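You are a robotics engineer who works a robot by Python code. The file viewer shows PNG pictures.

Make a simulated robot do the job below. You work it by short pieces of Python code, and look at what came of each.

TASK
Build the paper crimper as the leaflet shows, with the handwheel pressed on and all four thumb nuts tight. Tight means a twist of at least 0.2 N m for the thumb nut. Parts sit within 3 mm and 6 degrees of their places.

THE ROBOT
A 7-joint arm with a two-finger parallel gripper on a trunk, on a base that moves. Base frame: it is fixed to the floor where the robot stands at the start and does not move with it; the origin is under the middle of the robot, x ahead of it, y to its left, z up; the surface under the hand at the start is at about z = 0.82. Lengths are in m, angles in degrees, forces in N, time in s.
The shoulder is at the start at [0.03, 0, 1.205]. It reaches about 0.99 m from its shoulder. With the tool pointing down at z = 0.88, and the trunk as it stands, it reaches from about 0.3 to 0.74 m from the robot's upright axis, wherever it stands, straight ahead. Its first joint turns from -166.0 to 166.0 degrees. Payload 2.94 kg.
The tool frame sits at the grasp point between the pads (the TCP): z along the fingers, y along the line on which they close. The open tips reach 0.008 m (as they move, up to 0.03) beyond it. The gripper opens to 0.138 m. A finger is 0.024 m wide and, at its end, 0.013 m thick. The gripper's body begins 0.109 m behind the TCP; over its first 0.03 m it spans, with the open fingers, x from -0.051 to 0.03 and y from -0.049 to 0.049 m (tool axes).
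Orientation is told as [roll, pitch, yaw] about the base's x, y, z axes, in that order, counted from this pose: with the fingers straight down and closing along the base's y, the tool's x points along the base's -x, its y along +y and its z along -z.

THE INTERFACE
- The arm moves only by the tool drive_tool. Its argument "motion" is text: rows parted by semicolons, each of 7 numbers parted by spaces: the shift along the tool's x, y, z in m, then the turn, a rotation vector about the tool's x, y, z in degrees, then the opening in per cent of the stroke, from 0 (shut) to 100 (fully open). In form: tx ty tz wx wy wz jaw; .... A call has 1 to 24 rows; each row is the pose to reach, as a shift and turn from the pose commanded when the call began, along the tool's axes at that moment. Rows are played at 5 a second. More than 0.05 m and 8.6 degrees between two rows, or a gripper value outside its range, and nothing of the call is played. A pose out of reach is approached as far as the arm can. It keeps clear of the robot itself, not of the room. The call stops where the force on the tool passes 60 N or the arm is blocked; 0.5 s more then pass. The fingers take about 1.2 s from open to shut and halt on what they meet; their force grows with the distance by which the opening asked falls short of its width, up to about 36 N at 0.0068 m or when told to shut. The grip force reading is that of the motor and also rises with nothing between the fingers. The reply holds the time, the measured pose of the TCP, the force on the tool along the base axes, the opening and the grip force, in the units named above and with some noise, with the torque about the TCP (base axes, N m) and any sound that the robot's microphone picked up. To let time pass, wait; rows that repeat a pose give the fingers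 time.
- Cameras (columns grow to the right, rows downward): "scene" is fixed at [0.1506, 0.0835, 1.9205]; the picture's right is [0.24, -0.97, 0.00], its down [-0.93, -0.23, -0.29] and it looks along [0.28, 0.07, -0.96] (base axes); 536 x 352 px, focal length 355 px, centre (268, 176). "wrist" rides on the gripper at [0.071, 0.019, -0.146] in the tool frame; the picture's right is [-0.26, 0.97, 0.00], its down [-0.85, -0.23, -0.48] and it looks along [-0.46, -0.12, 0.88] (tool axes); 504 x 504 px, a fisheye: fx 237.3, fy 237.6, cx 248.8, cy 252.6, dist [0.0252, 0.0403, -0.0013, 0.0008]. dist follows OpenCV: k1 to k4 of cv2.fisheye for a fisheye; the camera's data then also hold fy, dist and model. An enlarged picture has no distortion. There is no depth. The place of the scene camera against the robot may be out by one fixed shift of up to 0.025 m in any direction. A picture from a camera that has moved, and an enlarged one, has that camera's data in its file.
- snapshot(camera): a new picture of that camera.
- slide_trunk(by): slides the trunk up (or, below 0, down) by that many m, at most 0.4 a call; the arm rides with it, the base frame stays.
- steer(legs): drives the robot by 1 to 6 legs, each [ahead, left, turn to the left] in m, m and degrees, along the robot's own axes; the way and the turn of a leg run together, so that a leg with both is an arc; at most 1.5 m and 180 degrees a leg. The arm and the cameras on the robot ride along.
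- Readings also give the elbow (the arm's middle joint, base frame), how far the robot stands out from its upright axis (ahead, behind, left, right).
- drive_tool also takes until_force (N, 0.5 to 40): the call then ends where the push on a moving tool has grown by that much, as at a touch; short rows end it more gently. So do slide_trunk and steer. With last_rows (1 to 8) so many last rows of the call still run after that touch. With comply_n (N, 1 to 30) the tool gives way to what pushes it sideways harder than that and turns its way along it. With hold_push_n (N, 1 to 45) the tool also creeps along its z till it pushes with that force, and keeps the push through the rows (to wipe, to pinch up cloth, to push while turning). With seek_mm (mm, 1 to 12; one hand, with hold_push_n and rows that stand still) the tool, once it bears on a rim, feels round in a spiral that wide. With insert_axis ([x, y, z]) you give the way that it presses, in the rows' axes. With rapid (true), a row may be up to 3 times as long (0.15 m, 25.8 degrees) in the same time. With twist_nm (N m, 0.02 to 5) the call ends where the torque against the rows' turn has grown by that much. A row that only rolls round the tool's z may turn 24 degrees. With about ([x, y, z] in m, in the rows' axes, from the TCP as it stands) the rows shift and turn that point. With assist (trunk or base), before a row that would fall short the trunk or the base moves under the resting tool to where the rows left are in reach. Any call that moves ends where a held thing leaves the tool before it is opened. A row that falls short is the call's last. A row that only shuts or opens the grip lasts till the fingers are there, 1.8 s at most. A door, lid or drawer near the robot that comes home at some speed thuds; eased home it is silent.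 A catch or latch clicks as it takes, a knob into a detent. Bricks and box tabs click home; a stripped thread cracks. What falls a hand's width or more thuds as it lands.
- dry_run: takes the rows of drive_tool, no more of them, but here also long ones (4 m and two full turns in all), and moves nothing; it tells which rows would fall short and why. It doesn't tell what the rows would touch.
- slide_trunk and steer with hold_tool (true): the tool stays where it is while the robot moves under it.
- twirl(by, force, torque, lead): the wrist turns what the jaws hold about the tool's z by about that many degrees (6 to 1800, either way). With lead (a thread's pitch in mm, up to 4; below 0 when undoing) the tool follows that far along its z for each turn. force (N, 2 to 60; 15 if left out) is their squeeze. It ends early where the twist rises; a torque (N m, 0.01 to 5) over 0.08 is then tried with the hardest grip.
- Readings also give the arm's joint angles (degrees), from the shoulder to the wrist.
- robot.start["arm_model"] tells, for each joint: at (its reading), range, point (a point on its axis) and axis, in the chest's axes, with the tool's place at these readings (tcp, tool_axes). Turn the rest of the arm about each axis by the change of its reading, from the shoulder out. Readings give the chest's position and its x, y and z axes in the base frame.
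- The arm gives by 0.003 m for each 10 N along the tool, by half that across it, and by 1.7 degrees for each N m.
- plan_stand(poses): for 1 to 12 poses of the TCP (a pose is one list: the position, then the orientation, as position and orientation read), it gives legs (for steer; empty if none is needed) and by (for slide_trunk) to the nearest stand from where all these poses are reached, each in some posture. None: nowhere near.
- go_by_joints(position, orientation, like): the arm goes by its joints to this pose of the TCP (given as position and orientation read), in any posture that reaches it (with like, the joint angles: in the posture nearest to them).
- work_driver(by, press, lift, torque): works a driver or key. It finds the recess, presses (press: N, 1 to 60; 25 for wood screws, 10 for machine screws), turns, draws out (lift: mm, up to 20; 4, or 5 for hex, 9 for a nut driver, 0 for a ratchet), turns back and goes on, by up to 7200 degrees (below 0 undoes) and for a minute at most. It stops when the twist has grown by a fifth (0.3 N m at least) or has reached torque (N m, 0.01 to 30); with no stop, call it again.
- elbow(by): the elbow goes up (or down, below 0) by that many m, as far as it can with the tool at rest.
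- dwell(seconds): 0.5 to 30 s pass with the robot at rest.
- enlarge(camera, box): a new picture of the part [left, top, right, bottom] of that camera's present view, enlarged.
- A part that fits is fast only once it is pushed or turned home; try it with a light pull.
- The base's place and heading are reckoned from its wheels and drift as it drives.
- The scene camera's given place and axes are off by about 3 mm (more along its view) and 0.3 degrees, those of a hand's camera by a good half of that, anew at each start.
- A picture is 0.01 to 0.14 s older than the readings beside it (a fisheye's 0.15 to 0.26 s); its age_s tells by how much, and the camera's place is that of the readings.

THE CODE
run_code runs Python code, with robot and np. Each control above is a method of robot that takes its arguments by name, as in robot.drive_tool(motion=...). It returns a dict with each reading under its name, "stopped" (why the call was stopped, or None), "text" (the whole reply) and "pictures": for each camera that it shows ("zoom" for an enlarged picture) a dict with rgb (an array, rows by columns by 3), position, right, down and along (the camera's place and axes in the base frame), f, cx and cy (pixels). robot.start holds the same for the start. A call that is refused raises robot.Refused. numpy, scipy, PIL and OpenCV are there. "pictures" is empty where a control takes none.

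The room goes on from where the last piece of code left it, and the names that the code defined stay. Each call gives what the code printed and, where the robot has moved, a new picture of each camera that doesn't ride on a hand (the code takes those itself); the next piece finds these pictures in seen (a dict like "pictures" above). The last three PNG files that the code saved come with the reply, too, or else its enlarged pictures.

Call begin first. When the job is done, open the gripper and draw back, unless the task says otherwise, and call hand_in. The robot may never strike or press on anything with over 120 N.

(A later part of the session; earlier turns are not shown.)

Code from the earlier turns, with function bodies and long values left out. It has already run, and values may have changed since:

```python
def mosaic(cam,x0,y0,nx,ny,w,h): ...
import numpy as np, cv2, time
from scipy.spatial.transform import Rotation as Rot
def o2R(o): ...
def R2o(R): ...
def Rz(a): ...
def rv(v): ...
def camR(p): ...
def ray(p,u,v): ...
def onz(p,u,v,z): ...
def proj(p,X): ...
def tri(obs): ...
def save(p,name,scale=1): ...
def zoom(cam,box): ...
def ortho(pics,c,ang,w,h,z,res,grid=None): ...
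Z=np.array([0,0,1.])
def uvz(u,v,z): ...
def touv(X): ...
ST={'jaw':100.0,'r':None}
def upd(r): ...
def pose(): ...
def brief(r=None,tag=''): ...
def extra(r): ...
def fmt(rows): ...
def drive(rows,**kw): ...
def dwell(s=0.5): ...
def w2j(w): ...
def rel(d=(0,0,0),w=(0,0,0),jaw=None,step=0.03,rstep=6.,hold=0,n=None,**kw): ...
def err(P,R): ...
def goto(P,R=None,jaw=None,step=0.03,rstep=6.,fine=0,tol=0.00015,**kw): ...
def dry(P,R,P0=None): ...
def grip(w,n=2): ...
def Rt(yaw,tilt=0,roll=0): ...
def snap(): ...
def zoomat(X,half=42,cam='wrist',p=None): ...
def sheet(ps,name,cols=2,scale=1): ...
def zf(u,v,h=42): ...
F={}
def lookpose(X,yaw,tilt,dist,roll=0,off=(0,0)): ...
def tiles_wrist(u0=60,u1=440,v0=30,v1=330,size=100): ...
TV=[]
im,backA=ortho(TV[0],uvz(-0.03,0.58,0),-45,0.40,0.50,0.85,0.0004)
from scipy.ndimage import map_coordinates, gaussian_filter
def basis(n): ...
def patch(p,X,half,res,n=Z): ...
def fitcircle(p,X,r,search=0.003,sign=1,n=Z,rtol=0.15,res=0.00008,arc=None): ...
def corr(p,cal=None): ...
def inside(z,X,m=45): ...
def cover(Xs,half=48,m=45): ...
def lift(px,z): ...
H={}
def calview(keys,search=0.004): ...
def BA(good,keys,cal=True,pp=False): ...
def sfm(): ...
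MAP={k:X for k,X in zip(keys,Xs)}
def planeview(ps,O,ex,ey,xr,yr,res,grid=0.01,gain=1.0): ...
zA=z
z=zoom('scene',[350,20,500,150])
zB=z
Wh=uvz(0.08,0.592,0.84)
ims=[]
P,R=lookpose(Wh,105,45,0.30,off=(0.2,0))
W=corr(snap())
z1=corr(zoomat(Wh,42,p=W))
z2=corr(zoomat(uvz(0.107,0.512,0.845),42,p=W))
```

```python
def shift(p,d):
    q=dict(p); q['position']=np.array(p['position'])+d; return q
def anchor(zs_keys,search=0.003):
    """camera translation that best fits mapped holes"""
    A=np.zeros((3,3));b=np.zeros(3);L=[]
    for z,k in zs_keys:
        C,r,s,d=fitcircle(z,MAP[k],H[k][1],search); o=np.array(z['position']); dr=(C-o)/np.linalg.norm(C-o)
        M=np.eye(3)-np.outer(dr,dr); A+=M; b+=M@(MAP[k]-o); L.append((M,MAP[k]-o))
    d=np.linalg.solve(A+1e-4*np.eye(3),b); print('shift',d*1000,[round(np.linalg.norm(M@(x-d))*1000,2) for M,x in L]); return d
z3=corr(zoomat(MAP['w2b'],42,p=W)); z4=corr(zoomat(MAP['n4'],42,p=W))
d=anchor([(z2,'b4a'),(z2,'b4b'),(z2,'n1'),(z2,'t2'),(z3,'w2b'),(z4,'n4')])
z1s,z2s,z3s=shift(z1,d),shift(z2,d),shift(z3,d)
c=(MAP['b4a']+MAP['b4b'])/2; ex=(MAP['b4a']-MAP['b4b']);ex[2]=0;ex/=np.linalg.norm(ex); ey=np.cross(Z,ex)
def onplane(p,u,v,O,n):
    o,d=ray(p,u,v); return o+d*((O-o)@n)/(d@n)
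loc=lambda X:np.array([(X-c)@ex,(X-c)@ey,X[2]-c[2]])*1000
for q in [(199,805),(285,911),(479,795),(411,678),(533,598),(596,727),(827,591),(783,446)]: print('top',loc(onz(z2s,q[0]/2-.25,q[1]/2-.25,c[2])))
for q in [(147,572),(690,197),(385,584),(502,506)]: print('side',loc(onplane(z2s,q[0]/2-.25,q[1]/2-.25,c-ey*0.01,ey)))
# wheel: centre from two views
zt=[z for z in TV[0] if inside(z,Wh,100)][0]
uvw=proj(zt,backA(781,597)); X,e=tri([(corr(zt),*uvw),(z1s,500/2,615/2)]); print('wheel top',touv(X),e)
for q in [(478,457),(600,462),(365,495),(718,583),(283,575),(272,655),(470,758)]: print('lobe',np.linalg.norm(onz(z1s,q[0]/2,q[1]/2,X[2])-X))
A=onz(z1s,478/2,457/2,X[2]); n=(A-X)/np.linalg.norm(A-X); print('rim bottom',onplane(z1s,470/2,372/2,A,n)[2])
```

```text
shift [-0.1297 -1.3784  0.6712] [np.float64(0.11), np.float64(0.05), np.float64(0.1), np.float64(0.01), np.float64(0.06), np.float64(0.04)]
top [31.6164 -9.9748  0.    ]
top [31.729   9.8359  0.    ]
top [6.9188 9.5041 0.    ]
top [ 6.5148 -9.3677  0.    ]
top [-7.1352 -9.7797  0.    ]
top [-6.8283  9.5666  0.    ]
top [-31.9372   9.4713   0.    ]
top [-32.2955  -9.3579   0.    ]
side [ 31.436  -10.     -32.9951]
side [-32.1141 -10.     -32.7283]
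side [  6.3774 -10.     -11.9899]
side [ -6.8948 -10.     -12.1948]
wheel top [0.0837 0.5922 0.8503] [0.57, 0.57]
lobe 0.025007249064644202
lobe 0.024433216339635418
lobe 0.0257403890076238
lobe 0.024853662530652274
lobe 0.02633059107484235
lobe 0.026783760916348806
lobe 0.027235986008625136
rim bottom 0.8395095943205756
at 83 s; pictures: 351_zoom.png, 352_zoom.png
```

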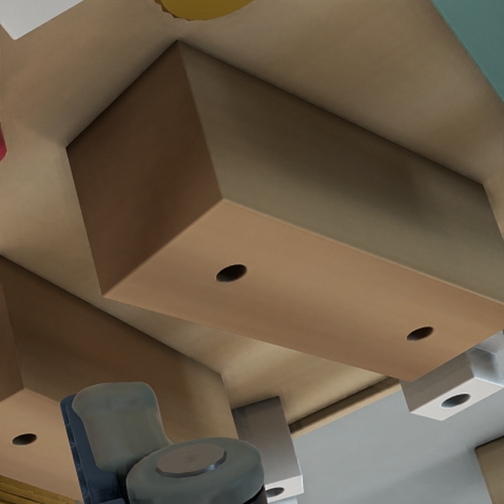

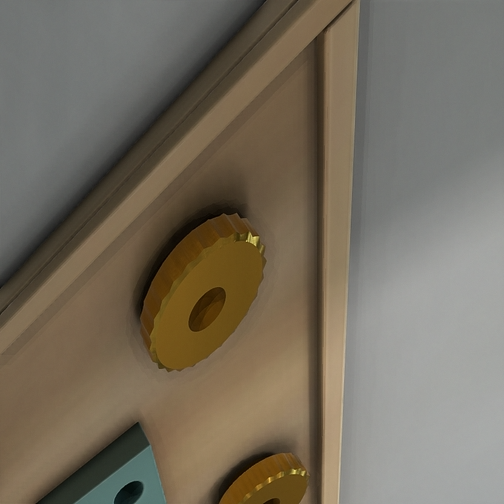

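```python
lib7=r'''
E3=np.eye(3)
class Mod:
    def __init__(s): s.L=[];s.C=[];s.Y=[];s.B=[]
    def line(s,A,B,*ns): s.L.append((np.array(A,float)/1e3,np.array(B,float)/1e3,[np.array(n,float) for n in ns])); return s
    def circ(s,C,n,r,always=False): s.C.append((np.array(C,float)/1e3,np.array(n,float),r/1e3,always)); return s
    def cyl(s,A,B,r): s.Y.append((np.array(A,float)/1e3,np.array(B,float)/1e3,r/1e3)); return s
    def occ(s,lo,hi): s.B.append((np.array(lo,float)/1e3,np.array(hi,float)/1e3)); return s
    def box(s,lo,hi,skip=lambda A,B:False,occ=True):
        b=np.array([lo,hi],float)
        for ax in range(3):
            i,j=[k for k in range(3) if k!=ax]
            for a in (0,1):
                for c in (0,1):
                    A=np.zeros(3);A[i]=b[a,i];A[j]=b[c,j];B=A.copy();A[ax]=b[0,ax];B[ax]=b[1,ax]
                    if not skip(A,B): s.line(A,B,E3[i]*(2*a-1),E3[j]*(2*c-1))
        if occ: s.occ(lo,hi)
        return s
    def samples(s,c,ds=0.0015):
        P=[];T=[]
        for A,B,ns in s.L:
            v=c-(A+B)/2; v/=np.linalg.norm(v); dd=[v@n for n in ns]
            if ns and (max(dd)<0.03 or min(abs(x) for x in dd)<0.03): continue
            l=np.linalg.norm(B-A); n=int(min(max(l/ds,2),40)); f=(np.arange(n)+0.8)/(n+0.6)
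            P+=list(A+f[:,None]*(B-A)); T+=[(B-A)/l]*n
        for C,n,r,al in s.C:
            if not al and (c-C)@n<=0: continue
            a,b=basis(n); th=np.linspace(0,2*np.pi,int(np.clip(2*np.pi*r/ds*2,24,72)),endpoint=False)[:,None]
            P+=list(C+r*(np.cos(th)*a+np.sin(th)*b)); T+=list(-np.sin(th)*a+np.cos(th)*b)
        for A,B,r in s.Y:
            l=np.linalg.norm(B-A); t=(B-A)/l; v=c-A; v-=t*(v@t); D=np.linalg.norm(v)
            if D<r*1.5: continue
            v/=D; w=np.cross(t,v); n=int(min(max(l/ds,2),30)); f=(np.arange(n)+0.5)/n
            for sg in (-1,1):
                o=r*(v*r/D+sg*w*np.sqrt(1-(r/D)**2)); P+=list(A+o+f[:,None]*(B-A)); T+=[t]*n
        return np.array(P),np.array(T)
def hits(P,c,lo,hi,eps=0.0004):
    lo=lo+eps;hi=hi-eps; d=c-P; d=np.where(np.abs(d)<1e-9,1e-9,d)
    t1=(lo-P)/d;t2=(hi-P)/d; tn=np.minimum(t1,t2).max(1);tf=np.maximum(t1,t2).min(1)
    return (tn<tf)&(tf>0)&(tn<1)
def tipz(w): return np.interp(w,[0,0.015,0.03,0.05,0.064,0.08,0.11,0.138],[0.0265,0.0285,0.0295,0.0295,0.0285,0.0268,0.0195,0.008])
def fingers(w=None):
    w=ST['r']['gripper_width'] if w is None else w; p,R=pose(); m=Mod(); h=w*500; t=tipz(w)*1e3
    for s in (-1,1):
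        for x,y0,y1,z0,z1 in [(13,h+0.3,h+13,t-34,t),(16,h+0.3,h+22,t-90,t-30),(16,min(h,22),max(h+22,40),-109,t-85)]:
            m.occ((-x,min(s*y0,s*y1),z0),(x,max(s*y0,s*y1),z1))
    m.occ((-60,-55,-150),(33,55,-108))
    return (m,R,p)
def prep(z):
    if 'lg' not in z:
        z['lg']=cv2.GaussianBlur(np.log(z['rgb'].astype(np.float32)+20),(0,0),0.8)
    return z['lg']
def profile(z,q,n,ss):
    lg=prep(z); t=np.stack([-n[:,1],n[:,0]],1); acc=0
    for k in (-2,0,2):
        Q=(q[:,None]+n[:,None]*ss[None,:,None]+k*t[:,None]).astype(np.float32)
        acc=acc+cv2.remap(lg,Q[...,0],Q[...,1],cv2.INTER_LINEAR,borderMode=cv2.BORDER_REPLICATE)
    return np.linalg.norm(np.gradient(acc/3,ss,axis=1),axis=2)
def fit(zs,m,R,t,occl=(),rsig=1.0,tsig=0.003,coarse=0.003,pivot=None,verbose=True,draw=True,gmin=0.012,wts=None):
    """refine pose (R,t) of model m in pictures zs. rsig (deg; 3-vector in model axes allowed), tsig (m)"""
    R0_,t0_=R.copy(),t.copy(); R=R.copy();t=t.copy(); rs=np.radians(np.ones(3)*rsig); ts=np.ones(3)*tsig
    def collect():
        out=[]; cache={}
        for z in zs:
            cw=np.array(z['position']); key=tuple(cw.round(5))
            if key not in cache:
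                c=R.T@(cw-t); P,T=m.samples(c); ok=np.ones(len(P),bool)
                for lo,hi in m.B: ok&=~hits(P,c,lo,hi)
                Xw=P@R.T+t
                for mo,Ro,to in list(occl):
                    for lo,hi in mo.B: ok&=~hits((Xw-to)@Ro,Ro.T@(cw-to),lo,hi,-0.0007)
                cache[key]=[P,T,ok]
            P,T,ok=cache[key]; Xw=P@R.T+t; q=proj(z,Xw); q2=proj(z,Xw+T@R.T*1e-4); tt=q2-q; l=np.linalg.norm(tt,axis=1)
            depth=(Xw-cw)@np.array(z['along']); H_,W_=z['rgb'].shape[:2]
            k=ok&(q.min(1)>14)&(q[:,0]<W_-15)&(q[:,1]<H_-15)&(l>1e-4*z['f']/np.maximum(depth,1e-3)*0.15)&(depth>0)
            cache[key][2]=ok&~k
            if k.sum()==0: continue
            n=np.stack([-tt[k,1],tt[k,0]],1)/l[k,None]; out.append((z,P[k],q[k],n,depth[k]/z['f']))
        return out
    if coarse:
        S=collect(); ss=np.arange(-70,70.1,0.5); G=[]; N=[]; SC=[]
        for z,P,q,n,sc in S:
            g=profile(z,q,n,ss); G.append(gaussian_filter(np.sqrt(np.minimum(g,0.15)),(0,1.5)))
            Xw=P@R.T+t; J=np.stack([((proj(z,Xw+E3[i]*1e-4)-q)*n).sum(1)/1e-4 for i in range(3)],1); N.append(J)
        G=np.vstack(G);N=np.vstack(N); v=np.vstack([s_[1] for s_ in S]).mean(0)@R.T+t-np.array(zs[0]['position']); v/=np.linalg.norm(v); a,b=basis(v)
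        gg=np.arange(-coarse,coarse+1e-9,0.0002); D=np.array([x*a+y*b+w*v for x in gg for y in gg for w in np.linspace(-coarse,coarse,7)])
        idx=np.clip(((D@N.T+70)*2).round().astype(int),0,len(ss)-1); sc=G[np.arange(len(G))[None],idx].mean(1)
        t=t+D[sc.argmax()]
    for it,sr in enumerate([0.0009,0.0007,0.0005,0.0004,0.0003,0.0003]):
        S=collect(); Js=[];rr=[];ww=[];dr=[]
        piv=(np.vstack([s_[1] for s_ in S]).mean(0) if pivot is None else np.array(pivot))@R.T+t
        for z,P,q,n,sc in S:
            ss=np.arange(-12,12.1,0.25); g=profile(z,q,n,ss); s=g*np.exp(-0.5*(ss[None]*sc[:,None]/sr)**2*0.5)
            i=np.clip(s.argmax(1),1,len(ss)-2); ar=np.arange(len(i))
            for _ in range(4): i=np.clip(i+np.where(g[ar,i+1]>g[ar,i],1,np.where(g[ar,i-1]>g[ar,i],-1,0)),1,len(ss)-2)
            wv=np.stack([np.maximum(g[ar,np.clip(i+k,0,len(ss)-1)]-0.6*g[ar,i],0) for k in range(-5,6)],1); off=ss[i]+(wv*np.arange(-5,6)*0.25).sum(1)/np.maximum(wv.sum(1),1e-9)
            gm=g[ar,i]; Xw=P@R.T+t; J=[]
            for k in range(3): J.append(((proj(z,Xw+np.cross(E3[k],Xw-piv)*1e-4)-q)*n).sum(1)/1e-4*sc)
            for k in range(3): J.append(((proj(z,Xw+E3[k]*1e-5)-q)*n).sum(1)/1e-5*sc)
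            Js.append(np.stack(J,1)); rr.append(off*sc); ww.append(np.clip(gm/gmin-0.5,0,1)); dr.append((z,q,n,off))
        J=np.vstack(Js);r=np.concatenate(rr);w0=np.concatenate(ww); x=np.zeros(6)
        er=R.T@Rot.from_matrix(R@R0_.T).as_rotvec(); pl=R.T@(piv-t); et=R.T@(piv-(R0_@pl+t0_))
        Pm=np.zeros((6,6));Pm[:3,:3]=R.T/rs[:,None];Pm[3:,3:]=R.T/ts[:,None]; pe=np.concatenate([er/rs,et/ts]); sig=0.0005
        for k in range(8):
            e=r-J@x; w=w0/(1+(e/(sr*0.4))**2)**2
            A=(J*w[:,None]).T@J/sig**2+Pm.T@Pm; x=np.linalg.solve(A,(J*w[:,None]).T@r/sig**2-Pm.T@pe)
        dR=Rot.from_rotvec(x[:3]).as_matrix(); R=dR@R; t=piv+dR@(t-piv)+x[3:]
    e=r-J@x; inl=(np.abs(e)<0.0002)&(w0>0.3); sd=np.sqrt(np.diag(np.linalg.inv(A)))
    info=dict(n=len(r),inl=int(inl.sum()),rms=float(np.sqrt((e[inl]**2).mean())*1e3),dt=R.T@(piv-(R0_@pl+t0_))*1e3,dr=np.degrees(R.T@Rot.from_matrix(R@R0_.T).as_rotvec()),sd=np.concatenate([np.degrees(sd[:3]),sd[3:]*1e3]))
    if verbose: print('fit n',info['n'],'inl',info['inl'],'rms %.3f'%info['rms'],'dt',info['dt'].round(2),'dr',info['dr'].round(2),'sd',info['sd'].round(2))
    if draw:
        k=0
        for z,q,n,off in dr:
            im=z.setdefault('ov',cv2.resize(np.clip(255*(z['rgb']/255.)**0.8,0,255).astype(np.uint8),None,fx=1.5,fy=1.5,interpolation=cv2.INTER_CUBIC))
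            for j in range(len(q)):
                cv2.circle(im,tuple(((q[j]+0.5)*1.5*4-2).round().astype(int)),4,(0,255,0) if inl[k+j] else (255,0,0),-1,cv2.LINE_AA,2)
            k+=len(q)
    return R,t,info
def ovs(zs,name,cols=2,scale=1): sheet([z.get('ov',cv2.resize(z['rgb'],None,fx=1.5,fy=1.5)) for z in zs],name,cols,scale)
def blockmod(L=64,Wd=20,Hh=34,nw=13.6,nd=12.5,rh=4.72):
    m=Mod(); l,w=L/2,Wd/2
    for s in (-1,1):
        m.line((-l,s*w,-Hh),(l,s*w,-Hh),(0,s,0),(0,0,-1)); m.line((s*l,-w,-Hh),(s*l,w,-Hh),(s,0,0),(0,0,-1)); m.line((s*l,-w,0),(s*l,w,0),(s,0,0),(0,0,1))
        m.circ((s*20,0,0),(0,0,1),rh); m.line((s*nw/2,-w,0),(s*nw/2,w,0),(-s,0,0),(0,0,1))
        for q in (-1,1):
            m.line((s*l,q*w,-Hh),(s*l,q*w,0),(s,0,0),(0,q,0)); m.line((s*nw/2,q*w,0),(s*l,q*w,0),(0,q,0),(0,0,1))
    m.occ((-l,-w,-Hh),(l,w,-nd)); m.occ((-l,-w,-Hh),(-nw/2,w,0)); m.occ((nw/2,-w,-Hh),(l,w,0)); return m
def barmod(L,Wd,Hh,holes,rh):
    m=Mod().box((-L/2,-Wd/2,-Hh),(L/2,Wd/2,0))
    for h in holes: m.circ((h[0],h[1],0),(0,0,1),rh)
    return m
def frame2(a,b):
    ex=np.array(a)-np.array(b); ex[2]=0; ex/=np.linalg.norm(ex); return np.stack([ex,np.cross(Z,ex),Z],1),(np.array(a)+np.array(b))/2
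'''
open('lib.py','a').write(lib7); exec(lib7)
Rb,tb=frame2(MAP['b4a'],MAP['b4b'])
for Wd in (19,19.5,20):
  for Hh in (33,34):
    print(Wd,Hh,end=' '); fit([z2],blockmod(Wd=Wd,Hh=Hh),Rb,tb,rsig=0.2,draw=False)
fit([z2],blockmod(),Rb,tb,rsig=0.2)
Rw,tw=frame2(MAP['w2b'],MAP['w2a'])
fit([z3],barmod(130,40,44,[(-40,0),(40,0)],3.58),Rw,tw,rsig=0.2)
ovs([z2,z3],'a.png')
```

```text
19 33 fit n 240 inl 146 rms 0.071 dt [ 0.2  -1.    0.98] dr [-0.03  0.02 -0.  ] sd [0.17 0.17 0.16 0.19 0.66 0.71]
19 34 fit n 240 inl 159 rms 0.078 dt [ 0.86  1.17 -0.83] dr [ 0.06  0.01 -0.03] sd [0.17 0.17 0.16 0.17 0.41 0.45]
19.5 33 fit n 243 inl 184 rms 0.061 dt [ 0.14 -0.92  1.18] dr [-0.01  0.04 -0.02] sd [0.16 0.16 0.16 0.16 0.54 0.55]
19.5 34 fit n 243 inl 190 rms 0.080 dt [ 0.78  0.82 -0.54] dr [ 0.04  0.03 -0.01] sd [0.18 0.17 0.16 0.18 0.48 0.5 ]
20 33 fit n 243 inl 224 rms 0.080 dt [ 0.73  0.78 -0.54] dr [-0.08  0.05 -0.01] sd [0.17 0.16 0.16 0.15 0.4  0.42]
20 34 fit n 243 inl 228 rms 0.066 dt [ 0.79  0.97 -0.71] dr [-0.08  0.05 -0.03] sd [0.16 0.16 0.15 0.14 0.36 0.38]
fit n 243 inl 228 rms 0.066 dt [ 0.79  0.97 -0.71] dr [-0.08  0.05 -0.03] sd [0.16 0.16 0.15 0.14 0.36 0.38]
fit n 304 inl 262 rms 0.072 dt [-2.32  2.39 -1.74] dr [0.04 0.22 0.07] sd [0.13 0.11 0.08 0.16 0.34 0.23]
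at 83 s; pictures: a.png
```

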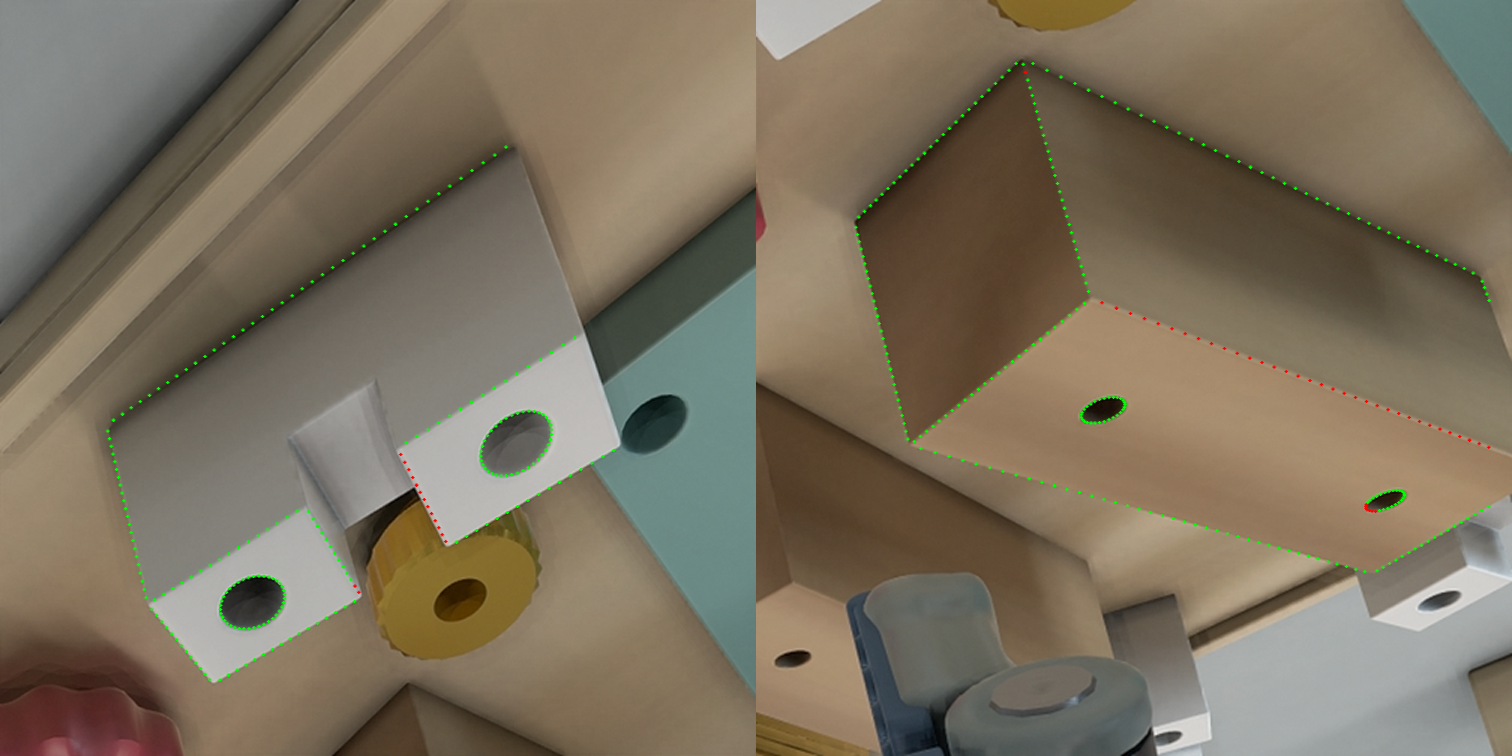

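```python
def crimpmod(Hp=121,rp=4.0,z0=2,plate=True,pins=True,rt=3.1):
    m=Mod()
    if plate: m.box((-99.7,-74.7,-15),(99.7,74.7,-0.3),skip=lambda A,B:A[2]<-10 and B[2]<-10)
    for x in (-85,85):
        for y in (-20,20):
            m.cyl((x,y,z0),(x,y,Hp-2),rp); m.circ((x,y,Hp),(0,0,1),rt)
    if pins:
        for x in (-40,40):
            for y in (-46,46): m.cyl((x,y,1),(x,y,12),3.0)
    return m
def covermod(m,R,t,half=50,mg=25,W=None,maxn=10,occl=()):
    W=W or corr(snap()); cw=np.array(W['position']); c=R.T@(cw-t); P,T=m.samples(c); ok=np.ones(len(P),bool)
    for lo,hi in m.B: ok&=~hits(P,c,lo,hi)
    X=P@R.T+t
    for mo,Ro,to in occl:
        for lo,hi in mo.B: ok&=~hits((X-to)@Ro,Ro.T@(cw-to),lo,hi,-0.0007)
    q=proj(W,X); ok&=np.hypot(q[:,0]-249,q[:,1]-252)<215; X=X[ok];q=q[ok]; zs=[]; n0=len(X)
    while len(X)>max(8,0.04*n0) and len(zs)<maxn:
        h=half*0.78; cand=np.vstack([q[::3]+o for o in [(0,0),(h*.7,0),(-h*.7,0),(0,h*.7),(0,-h*.7)]])
        cnt=(np.abs(cand[:,None]-q[None]).max(2)<h).sum(1); k=np.abs(q-cand[cnt.argmax()]).max(1)<h; u,v=np.clip((q[k].min(0)+q[k].max(0))/2,half,504-half)
        z=corr(zoom('wrist',[u-half,v-half,u+half,v+half])); zs.append(z)
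        qq=proj(z,X); keep=~((qq.min(1)>mg)&(qq.max(1)<503-mg)|k); X=X[keep];q=q[keep]
    return zs
import inspect
tc=np.mean([F[k] for k in ('LF','LB','RF','RB')],0); tc[2]=0.835; Rc=Rz(-34.5)
goto(uvz(0.3,0.48,1.08),Rt(70,10),step=0.04,rstep=8)
CV=[]
for yaw,tilt in [(56,10),(145,5),(-34,5)]:
    P,R=lookpose(tc+Z*0.05,yaw,tilt,0.33,off=(0.08,0)); P[2]=max(P[2],1.03); print(touv(P),dry(P,R)[:50])
    goto(P,R,step=0.04,rstep=8); dwell(1)
    m=crimpmod(); oc=[fingers()]; zs=covermod(m,Rc,tc,occl=oc); CV.append((zs,oc))
    R_,t_,i=fit(zs,m,Rc,tc,oc,rsig=0.3); print(len(zs),touv(t_))
ovs(CV[0][0],'a.png',3,0.8); ovs(CV[1][0],'b.png',3,0.8)
```

```text
[0.4973 0.4557 1.0562] every row is in reach
fit n 523 inl 352 rms 0.089 dt [-0.22 -0.29  0.54] dr [-0.21  0.01  0.04] sd [0.06 0.06 0.06 0.05 0.08 0.19]
3 [0.4986 0.4896 0.8355]
[0.5183 0.4854 1.0585] every row is in reach
fit n 307 inl 227 rms 0.084 dt [0.55 0.17 0.87] dr [ 0.08 -0.02 -0.03] sd [0.07 0.06 0.05 0.06 0.09 0.27]
3 [0.4993 0.4904 0.8358]
[0.4792 0.4944 1.0585] every row is in reach
fit n 306 inl 218 rms 0.090 dt [1.03 1.08 0.5 ] dr [0.1  0.08 0.06] sd [0.06 0.07 0.04 0.07 0.09 0.27]
3 [0.4995 0.4914 0.8355]
at 98 s; pictures: scene, a.png, b.png
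```

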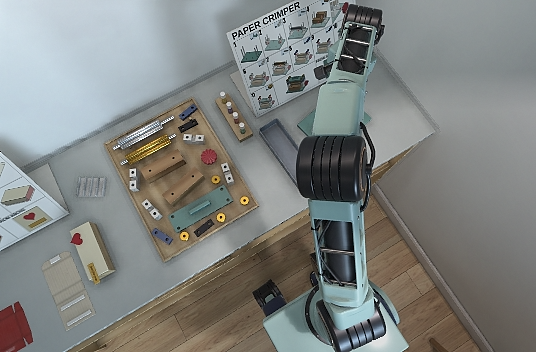

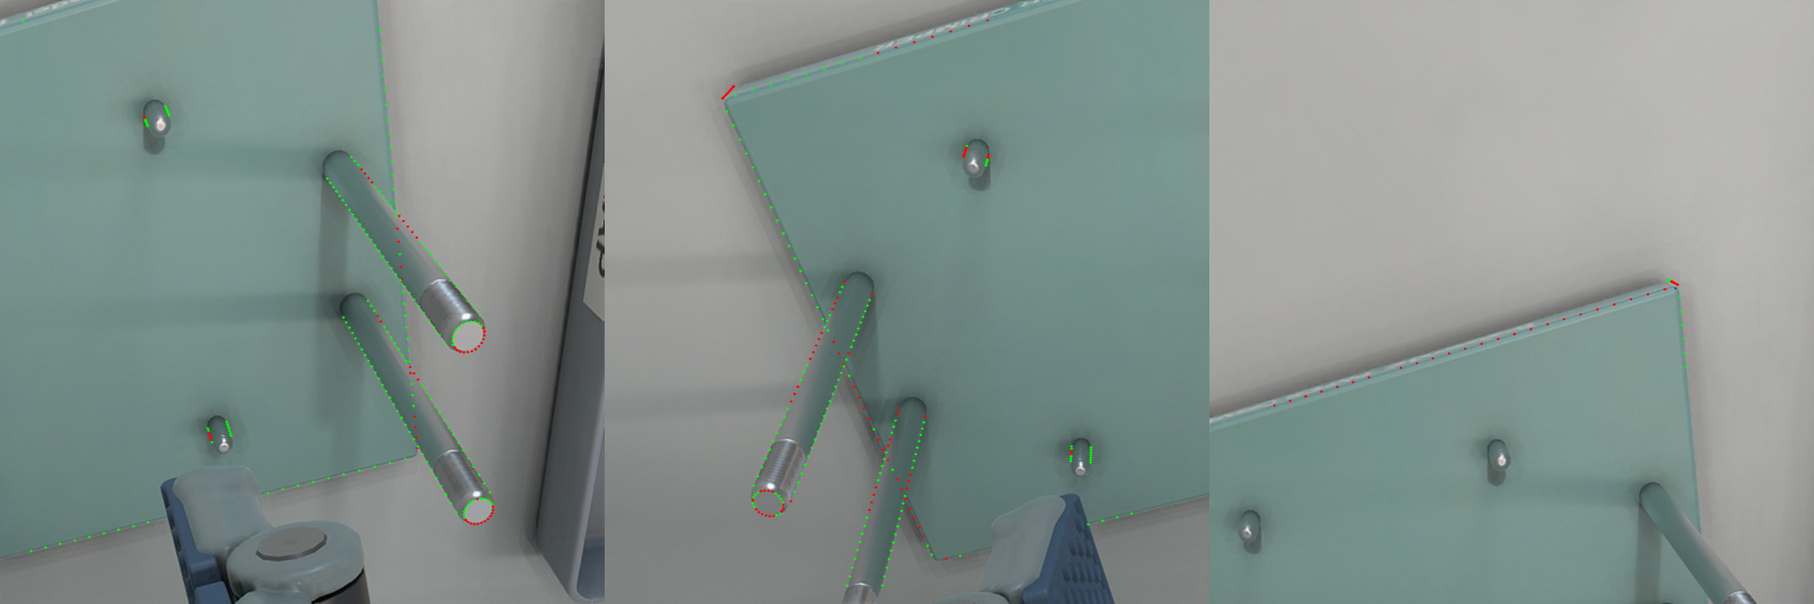

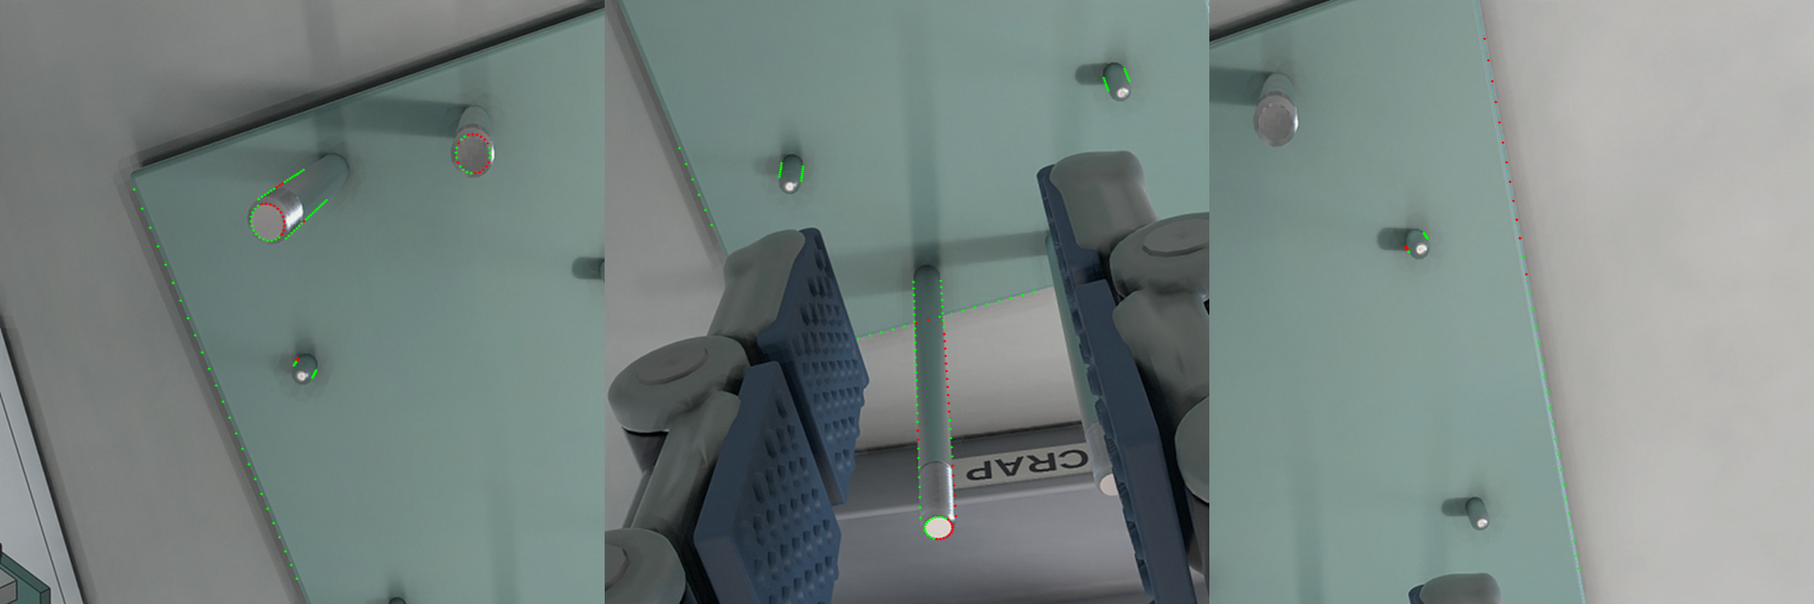

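```python
def score(m):
    s=0;e=[]
    for zs,oc in CV:
        R_,t_,i=fit(zs,m,Rc,tc,oc,rsig=0.3,verbose=False,draw=False,coarse=0.0016); s+=i['inl']; e.append(i['rms'])
    return s,np.round(e,3)
for Hp in (119,120,120.5,121,122): print('Hp',Hp,score(crimpmod(Hp=Hp)))
for rp in (3.8,3.9,4.1): print('rp',rp,score(crimpmod(Hp=120.5,rp=rp)))
for rt in (2.8,2.9,3.0,3.2): print('rt',rt,score(crimpmod(Hp=120.5,rt=rt)))
for L in (128,129,130):
    for Wd in (39,40):
        print(L,Wd,end=' '); fit([z3s],barmod(L,Wd,44,[(-40,0),(40,0)],3.58),Rw,tw,rsig=0.2,tsig=0.0003,draw=False,coarse=0)
```

```text
Hp 119 (765, array([0.087, 0.078, 0.092]))
Hp 120 (830, array([0.091, 0.09 , 0.093]))
Hp 120.5 (818, array([0.094, 0.082, 0.094]))
Hp 121 (796, array([0.089, 0.082, 0.09 ]))
Hp 122 (745, array([0.096, 0.079, 0.092]))
rp 3.8 (758, array([0.095, 0.085, 0.09 ]))
rp 3.9 (830, array([0.093, 0.081, 0.081]))
rp 4.1 (708, array([0.088, 0.083, 0.078]))
rt 2.8 (833, array([0.095, 0.081, 0.088]))
rt 2.9 (876, array([0.085, 0.075, 0.082]))
rt 3.0 (878, array([0.087, 0.078, 0.085]))
rt 3.2 (790, array([0.093, 0.084, 0.09 ]))
128 39 fit n 306 inl 135 rms 0.090 dt [ 0.25  0.11 -0.1 ] dr [-0.02  0.08  0.03] sd [0.16 0.15 0.1  0.13 0.21 0.18]
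128 40 fit n 305 inl 136 rms 0.078 dt [ 0.24  0.06 -0.11] dr [0.06 0.08 0.01] sd [0.14 0.14 0.13 0.12 0.23 0.16]
129 39 fit n 305 inl 178 rms 0.078 dt [ 0.   -0.01  0.1 ] dr [-0.07  0.11  0.02] sd [0.13 0.12 0.08 0.12 0.21 0.16]
129 40 fit n 304 inl 186 rms 0.078 dt [0.   0.01 0.  ] dr [0.1  0.04 0.04] sd [0.13 0.12 0.12 0.11 0.22 0.15]
130 39 fit n 304 inl 185 rms 0.080 dt [0.11 0.04 0.07] dr [-0.06  0.08  0.02] sd [0.13 0.1  0.11 0.12 0.22 0.15]
130 40 fit n 301 inl 194 rms 0.070 dt [ 0.03  0.   -0.01] dr [0.07 0.09 0.07] sd [0.12 0.1  0.09 0.13 0.23 0.15]
at 98 s; pictures: none, as the robot has not moved
```

```python
lib8=r'''
def crimpmod(Hp=120,rp=3.95,z0=2,plate=True,pins=True,rt=2.95):
    m=Mod()
    if plate: m.box((-99.7,-74.7,-15),(99.7,74.7,-0.3),skip=lambda A,B:A[2]<-10 and B[2]<-10)
    for x in (-85,85):
        zz=z0 if np.isscalar(z0) else z0[int(x>0)]
        for y in (-20,20):
            m.cyl((x,y,zz),(x,y,Hp-2),rp); m.circ((x,y,Hp),(0,0,1),rt)
    if pins:
        for x in (-40,40):
            for y in (-46,46): m.cyl((x,y,1),(x,y,12),3.0)
    return m
def covermod(m,R,t,half=50,mg=25,W=None,maxn=10,occl=()):
    W=W or corr(snap()); cw=np.array(W['position']); c=R.T@(cw-t); P,T=m.samples(c); ok=np.ones(len(P),bool)
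    for lo,hi in m.B: ok&=~hits(P,c,lo,hi)
    X=P@R.T+t
    for mo,Ro,to in occl:
        for lo,hi in mo.B: ok&=~hits((X-to)@Ro,Ro.T@(cw-to),lo,hi,-0.0007)
    q=proj(W,X); ok&=np.hypot(q[:,0]-249,q[:,1]-252)<215; X=X[ok];q=q[ok]; zs=[]; n0=len(X)
    while len(X)>max(8,0.04*n0) and len(zs)<maxn:
        h=half*0.78; cand=np.vstack([q[::3]+o for o in [(0,0),(h*.7,0),(-h*.7,0),(0,h*.7),(0,-h*.7)]])
        cnt=(np.abs(cand[:,None]-q[None]).max(2)<h).sum(1); k=np.abs(q-cand[cnt.argmax()]).max(1)<h; u,v=np.clip((q[k].min(0)+q[k].max(0))/2,half,504-half)
        z=corr(zoom('wrist',[u-half,v-half,u+half,v+half])); zs.append(z)
        qq=proj(z,X); keep=~((qq.min(1)>mg)&(qq.max(1)<503-mg)|k); X=X[keep];q=q[keep]
    return zs
def yawof(v): return float(np.degrees(np.arctan2(v[1],v[0])))
def wrap(a): return (a+180)%360-180
def heading(R=None):
    R=pose()[1] if R is None else R
    return yawof(R[:,1])-90
def travel(P,R,zsafe=1.04,jaw=None,fine=0,step=0.04):
    """up, across (turning the heading the way that keeps clear of the wrist's stop), down"""
    p,Rm=pose()
    if p[2]<zsafe-0.003: goto([p[0],p[1],zsafe],Rm,step=step)
    h0=(heading(Rm)+110)%360-110; h1=(heading(R)+110)%360-110; z=max(zsafe,P[2]); p=pose()[0]
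    if abs(h1-h0)>120:
        goto([(p[0]+P[0])/2,(p[1]+P[1])/2,z],Rt((h0+h1)/2),step=step,rstep=8,jaw=jaw)
    goto([P[0],P[1],z],R,step=step,rstep=8,jaw=jaw)
    return goto(P,R,step=0.03,fine=fine)
def see(m,R,t,occl=(),half=50,maxn=6,W=None,**kw):
    oc=[fingers()]+list(occl); zs=covermod(m,R,t,half=half,occl=oc,maxn=maxn,W=W)
    R,t,i=fit(zs,m,R,t,oc,**kw); return R,t,zs,i
def tocam(R,t,z): Rc=camR(z); return Rc.T@R,Rc.T@(t-np.array(z['position']))
def fromcam(HC,W): Rc=camR(W); return Rc@HC[0],np.array(W['position'])+Rc@HC[1]
def objdelta(R,t,Rd,td):
    p,Rm=pose(); dR=Rd@R.T; return td+dR@(p-t)-p,Rot.from_matrix(dR).as_rotvec(degrees=True)
def level(R):
    return Rz(yawof(R[:,0]))
def creep(d,force=5,step=0.004,**kw):
    return rel(d,step=max(step,np.linalg.norm(d)/23.5),until_force=force,**kw)
'''
open('lib.py','a').write(lib8); exec(lib8)
tc=uvz(0.4991,0.4905,0.8358)
BM=blockmod()
def prepick(Rp,tp,head_pref,w,depth,above=0.045,tilt=0):
    h=yawof(Rp[:,0])+90
    if abs(wrap(h-head_pref))>90: h-=180
    R=Rt(h,tilt); return R
Rp,tp=frame2(MAP['b3a'],MAP['b3b'])
Rg=prepick(Rp,tp,-34,0.064,0.018); print(heading(Rg))
Pg=tp+Z*(tipz(0.064)-0.018)
print(dry(Pg,Rg))
travel(Pg+Z*0.04,Rg,jaw=w2j(0.078),fine=2); dwell(0.6); brief()
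Rp,tp,zs,i=see(BM,Rp,tp,rsig=0.3,half=60); print(touv(tp))
ovs(zs,'a.png'); save(snap(),'b.png',1.5)
```

```text
-32.852389944811364
every row is in reach
 t 104.5 uvz [-0.1464  0.5337  0.9125] o [0.4, -0.1, -32.9] F [0.25, -0.24, 0.27] T [-0.01, -0.02, 0.01] w 0.0778 g 0.0  
fit n 278 inl 257 rms 0.088 dt [ 1.24 -0.6  -0.1 ] dr [-0.23 -0.    0.05] sd [0.22 0.2  0.16 0.1  0.11 0.41]
[-0.1452  0.5349  0.8624]
at 104 s; pictures: scene, a.png, b.png
```

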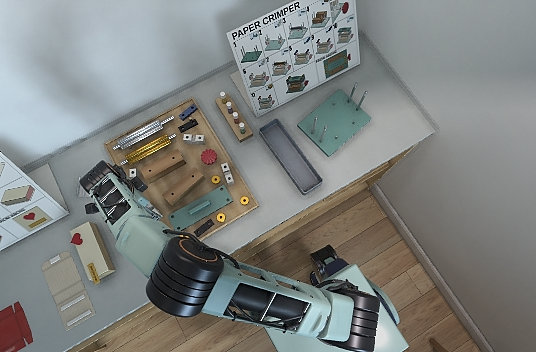

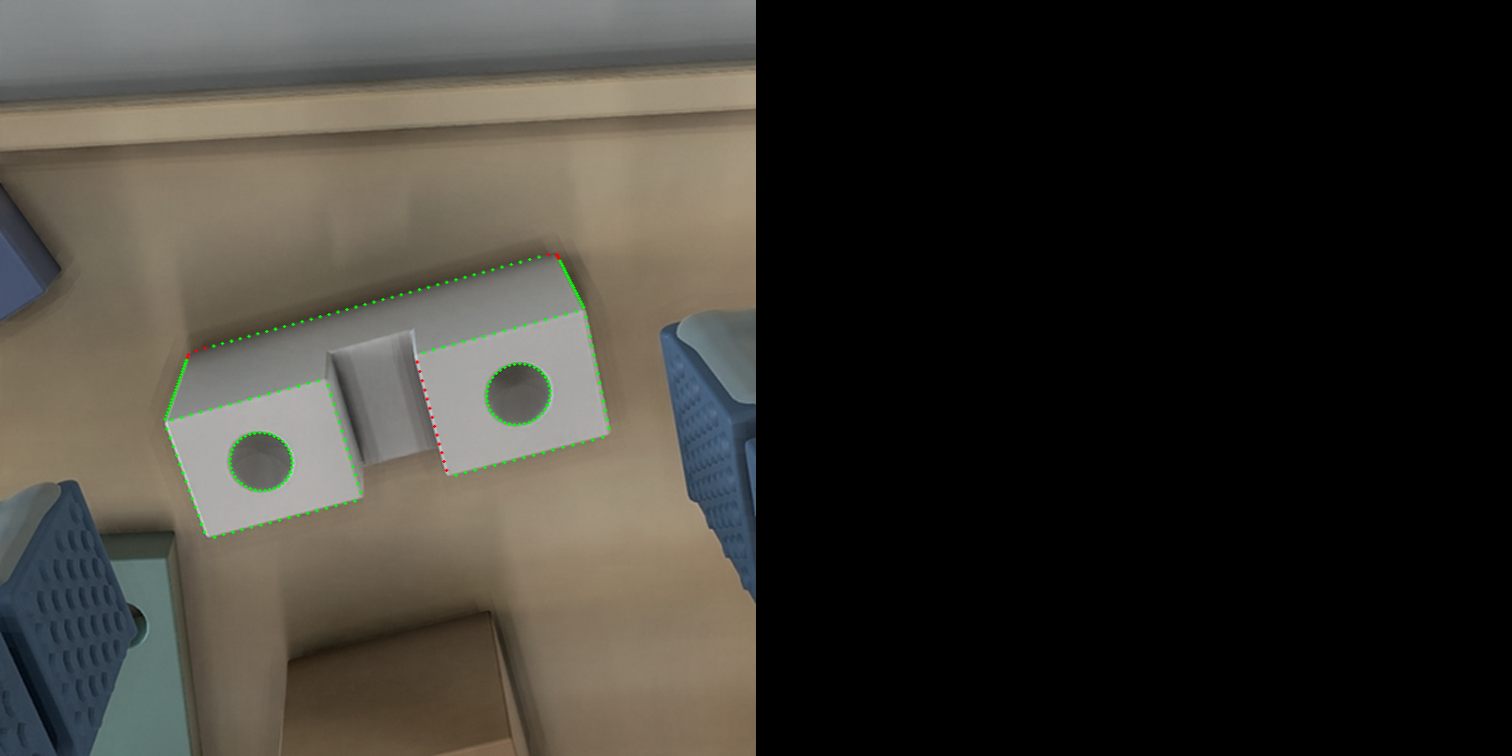

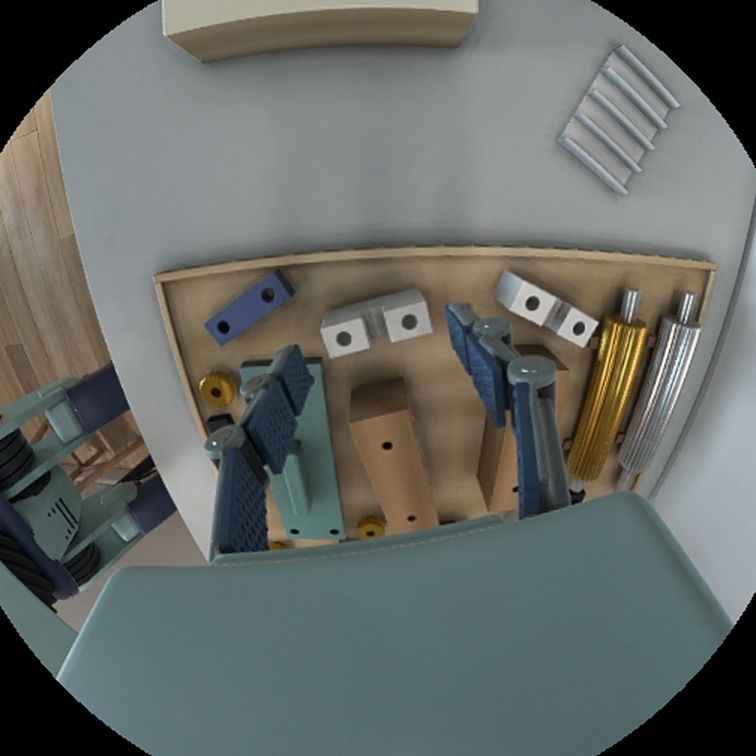

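```python
def camtrue():
    R_,t_,zs_,i=see(BM,Rp,tp,rsig=0.02,half=50,verbose=False,draw=False,coarse=0.0016); return tp-t_
p0,Rm0=pose(); cum=np.zeros(3)
for d in [(0,0,0),(0.0005,0,0),(0.0005,0,0),(0.0005,0,0),(-0.0005,0,0),(-0.0005,0,0),(-0.0005,0,0),(0,0.0005,0),(0,0.0005,0),(0,0.0005,0),(0,-0.0005,0),(0,-0.0005,0),(0,-0.0005,0)]:
    rel(uvz(*d),hold=1); a=pose()[0]; dwell(0.6); cum+=d; p,Rm=pose()
    print(cum*1000,'read0',touv(a-p0).round(4)*1000,'read',touv(p-p0).round(4)*1000,ST['r']['orientation'],'true-read',(touv(camtrue())*1000).round(2))
```

```text
[0. 0. 0.] read0 [0. 0. 0.] read [0. 0. 0.] [0.4, -0.1, -32.9] true-read [-0.02 -0.13 -0.13]
[0.5 0.  0. ] read0 [ 0.6 -1.6 -0.2] read [ 0.7 -1.7 -0.3] [0.4, -0.1, -32.9] true-read [-0.41  1.98  1.23]
[1. 0. 0.] read0 [ 1.8 -1.5 -0.5] read [ 1.8 -1.5 -0.5] [0.4, -0.1, -32.9] true-read [0.   0.2  0.25]
[1.5 0.  0. ] read0 [ 1.8 -1.5 -0.6] read [ 1.8 -1.5 -0.6] [0.4, -0.1, -32.9] true-read [-0.04  0.2   0.19]
[1. 0. 0.] read0 [ 1.8 -1.5 -0.6] read [ 1.8 -1.5 -0.6] [0.4, -0.1, -32.9] true-read [-0.03  0.21  0.2 ]
[0.5 0.  0. ] read0 [ 0.6 -0.8 -0.3] read [ 0.6 -0.8 -0.3] [0.4, -0.1, -32.9] true-read [0.11 0.52 0.06]
[0. 0. 0.] read0 [ 0.1 -2.8  0.8] read [ 0.3 -2.8  0.7] [0.4, -0.1, -32.9] true-read [-0.45  0.5   0.75]
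[0.  0.5 0. ] read0 [ 0.3 -2.8  0.6] read [ 0.3 -2.8  0.6] [0.4, -0.1, -32.9] true-read [-0.47  0.52  0.69]
[0. 1. 0.] read0 [ 0.3 -2.8  0.6] read [ 0.3 -2.8  0.7] [0.4, -0.1, -32.9] true-read [-0.47  0.54  0.7 ]
[0.  1.5 0. ] read0 [ 1.  -0.4  0. ] read [ 0.9 -0.4  0.2] [0.4, -0.1, -32.9] true-read [-0.85  0.3   0.46]
[0. 1. 0.] read0 [ 0.9 -0.4  0.3] read [ 0.9 -0.4  0.2] [0.4, -0.1, -32.9] true-read [-0.81  0.35  0.52]
[0.  0.5 0. ] read0 [ 1.1 -0.6  0.9] read [ 1.2 -0.6  0.8] [0.4, -0.1, -32.9] true-read [-0.33  1.67  0.54]
[0. 0. 0.] read0 [ 2.6 -3.2  0.2] read [ 2.7 -3.1  0.2] [0.4, -0.1, -32.9] true-read [-0.08  0.66  0.2 ]
at 119 s; pictures: scene, 430_zoom.png, 434_zoom.png, 438_zoom.png
```

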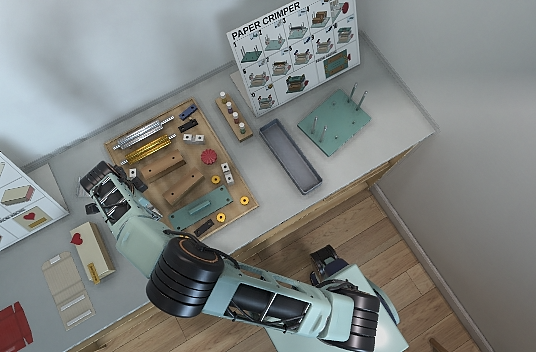

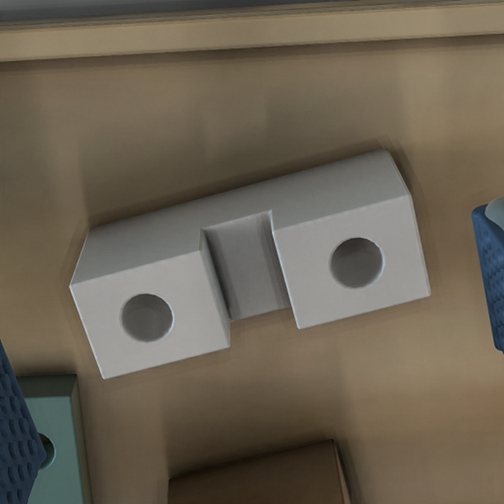

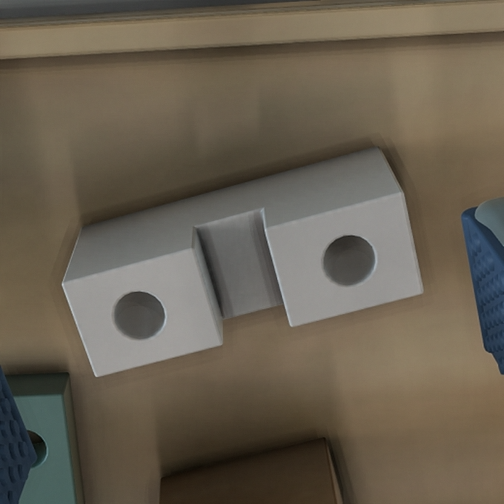

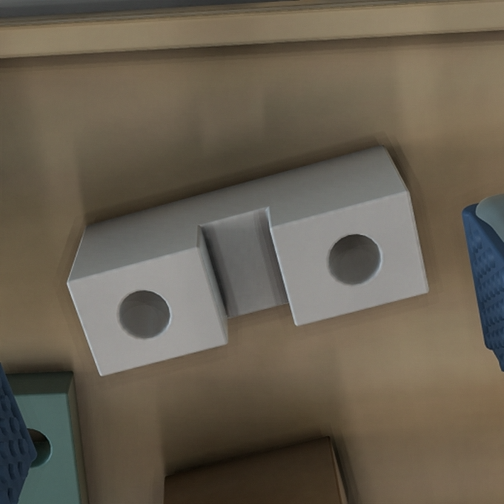

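```python
def camtrue():
    R_,t_,zs_,i=see(BM,Rp,tp,rsig=0.02,half=50,verbose=False,draw=False,coarse=0.003); return tp-t_,i['inl']
p0,Rm0=pose(); cum=np.zeros(3)
for d in [(0,0,0),(0.0005,0,0),(0.0005,0,0),(0.0005,0,0),(0.002,0,0),(0.002,0,0),(-0.002,0,0),(-0.002,0,0),(0,0.002,0),(0,0.002,0),(0,-0.002,0),(0,0,0.002),(0,0,0.002),(0,0,-0.002),(0,0,-0.002)]:
    rel(uvz(*d),hold=1); dwell(0.6); cum+=d; p,Rm=pose(); r=ST['r']; ct,n=camtrue()
    print(cum*1000,'read',touv(p-p0).round(4)*1000,r['orientation'],r['joint angles'],r['chest position'],'true-read',(touv(ct)*1000).round(2),n,r['t'])
save(snap(),'a.png',0.3)
```

```text
[0. 0. 0.] read [0. 0. 0.] [0.4, -0.1, -32.9] [-46.5, 49.6, -24.5, 81.2, 22.8, 53.8, 93.7] [0.1053, -0.109, 1.1549] true-read [-0.07  0.66  0.19] 260 119.9
[0.5 0.  0. ] read [-1.2  0.5  0.5] [0.4, -0.1, -32.9] [-46.6, 49.5, -24.5, 81.3, 22.8, 53.7, 93.7] [0.1053, -0.109, 1.1549] true-read [-0.11  0.64  0.44] 259 121.4
[1. 0. 0.] read [ 0.2  1.1 -0.1] [0.4, -0.1, -32.9] [-46.4, 49.4, -24.5, 81.4, 22.8, 53.7, 93.5] [0.1053, -0.109, 1.1549] true-read [1.57 0.44 0.32] 261 122.4
[1.5 0.  0. ] read [ 0.2  1.1 -0.1] [0.4, -0.1, -32.9] [-46.4, 49.4, -24.5, 81.4, 22.8, 53.7, 93.5] [0.1053, -0.109, 1.1549] true-read [1.56 0.44 0.31] 260 123.5
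[3.5 0.  0. ] read [ 2.2  1.8 -1.5] [0.4, -0.1, -32.9] [-46.2, 49.5, -24.4, 81.6, 22.8, 53.5, 93.3] [0.1053, -0.109, 1.1549] true-read [0.25 1.27 0.97] 260 124.7
[5.5 0.  0. ] read [ 4.1  1.1 -0.5] [0.4, -0.1, -32.9] [-46.1, 49.2, -24.5, 81.9, 22.8, 53.4, 93.1] [0.1053, -0.109, 1.1549] true-read [-1.25 -0.04  0.53] 257 125.8
[3.5 0.  0. ] read [ 2.1  0.6 -0.6] [0.4, -0.1, -32.9] [-46.3, 49.3, -24.5, 81.7, 22.7, 53.5, 93.3] [0.1053, -0.109, 1.1549] true-read [0.39 1.33 0.63] 257 127.0
[1.5 0.  0. ] read [0.8 1.2 1.1] [0.4, -0.1, -32.9] [-46.4, 49.4, -24.4, 81.5, 22.7, 53.6, 93.5] [0.1053, -0.109, 1.1549] true-read [-0.06 -0.08  1.06] 259 128.2
[1.5 2.  0. ] read [-0.9  2.5 -0.5] [0.4, -0.1, -32.9] [-46.3, 49.7, -24.4, 80.9, 22.7, 53.9, 93.6] [0.1053, -0.109, 1.1549] true-read [-0.24  2.01  1.18] 259 129.4
[1.5 4.  0. ] read [-0.6  6.2 -0.2] [0.4, -0.1, -32.9] [-46.0, 49.9, -24.4, 80.3, 22.7, 54.2, 93.5] [0.1053, -0.109, 1.1549] true-read [0.17 0.06 0.98] 260 130.5
[1.5 2.  0. ] read [0.1 3.  0.1] [0.4, -0.1, -32.9] [-46.3, 49.7, -24.4, 80.9, 22.7, 53.9, 93.6] [0.1053, -0.109, 1.1549] true-read [0.02 0.25 1.37] 247 131.6
[1.5 2.  2. ] read [-0.2  3.   2.7] [0.4, -0.1, -32.9] [-46.3, 49.5, -24.5, 80.8, 22.6, 54.1, 93.6] [0.1053, -0.109, 1.1549] true-read [-0.43  2.45  0.81] 258 132.7
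[1.5 2.  4. ] read [0.4 2.6 3.4] [0.4, -0.1, -32.9] [-46.3, 49.3, -24.5, 80.8, 22.6, 54.3, 93.7] [0.1053, -0.109, 1.1549] true-read [-0.03  0.72  1.06] 254 133.8
[1.5 2.  2. ] read [-0.8  2.2  3.3] [0.4, -0.1, -32.9] [-46.4, 49.4, -24.5, 80.9, 22.6, 54.1, 93.7] [0.1053, -0.109, 1.1549] true-read [-0.73  1.51  0.35] 258 134.9
[1.5 2.  0. ] read [-0.1  3.   0.9] [0.4, -0.1, -32.9] [-46.3, 49.6, -24.4, 81.0, 22.7, 53.9, 93.7] [0.1053, -0.109, 1.1549] true-read [0.41 0.97 1.16] 260 136.0
at 136 s; pictures: scene, a.png
```

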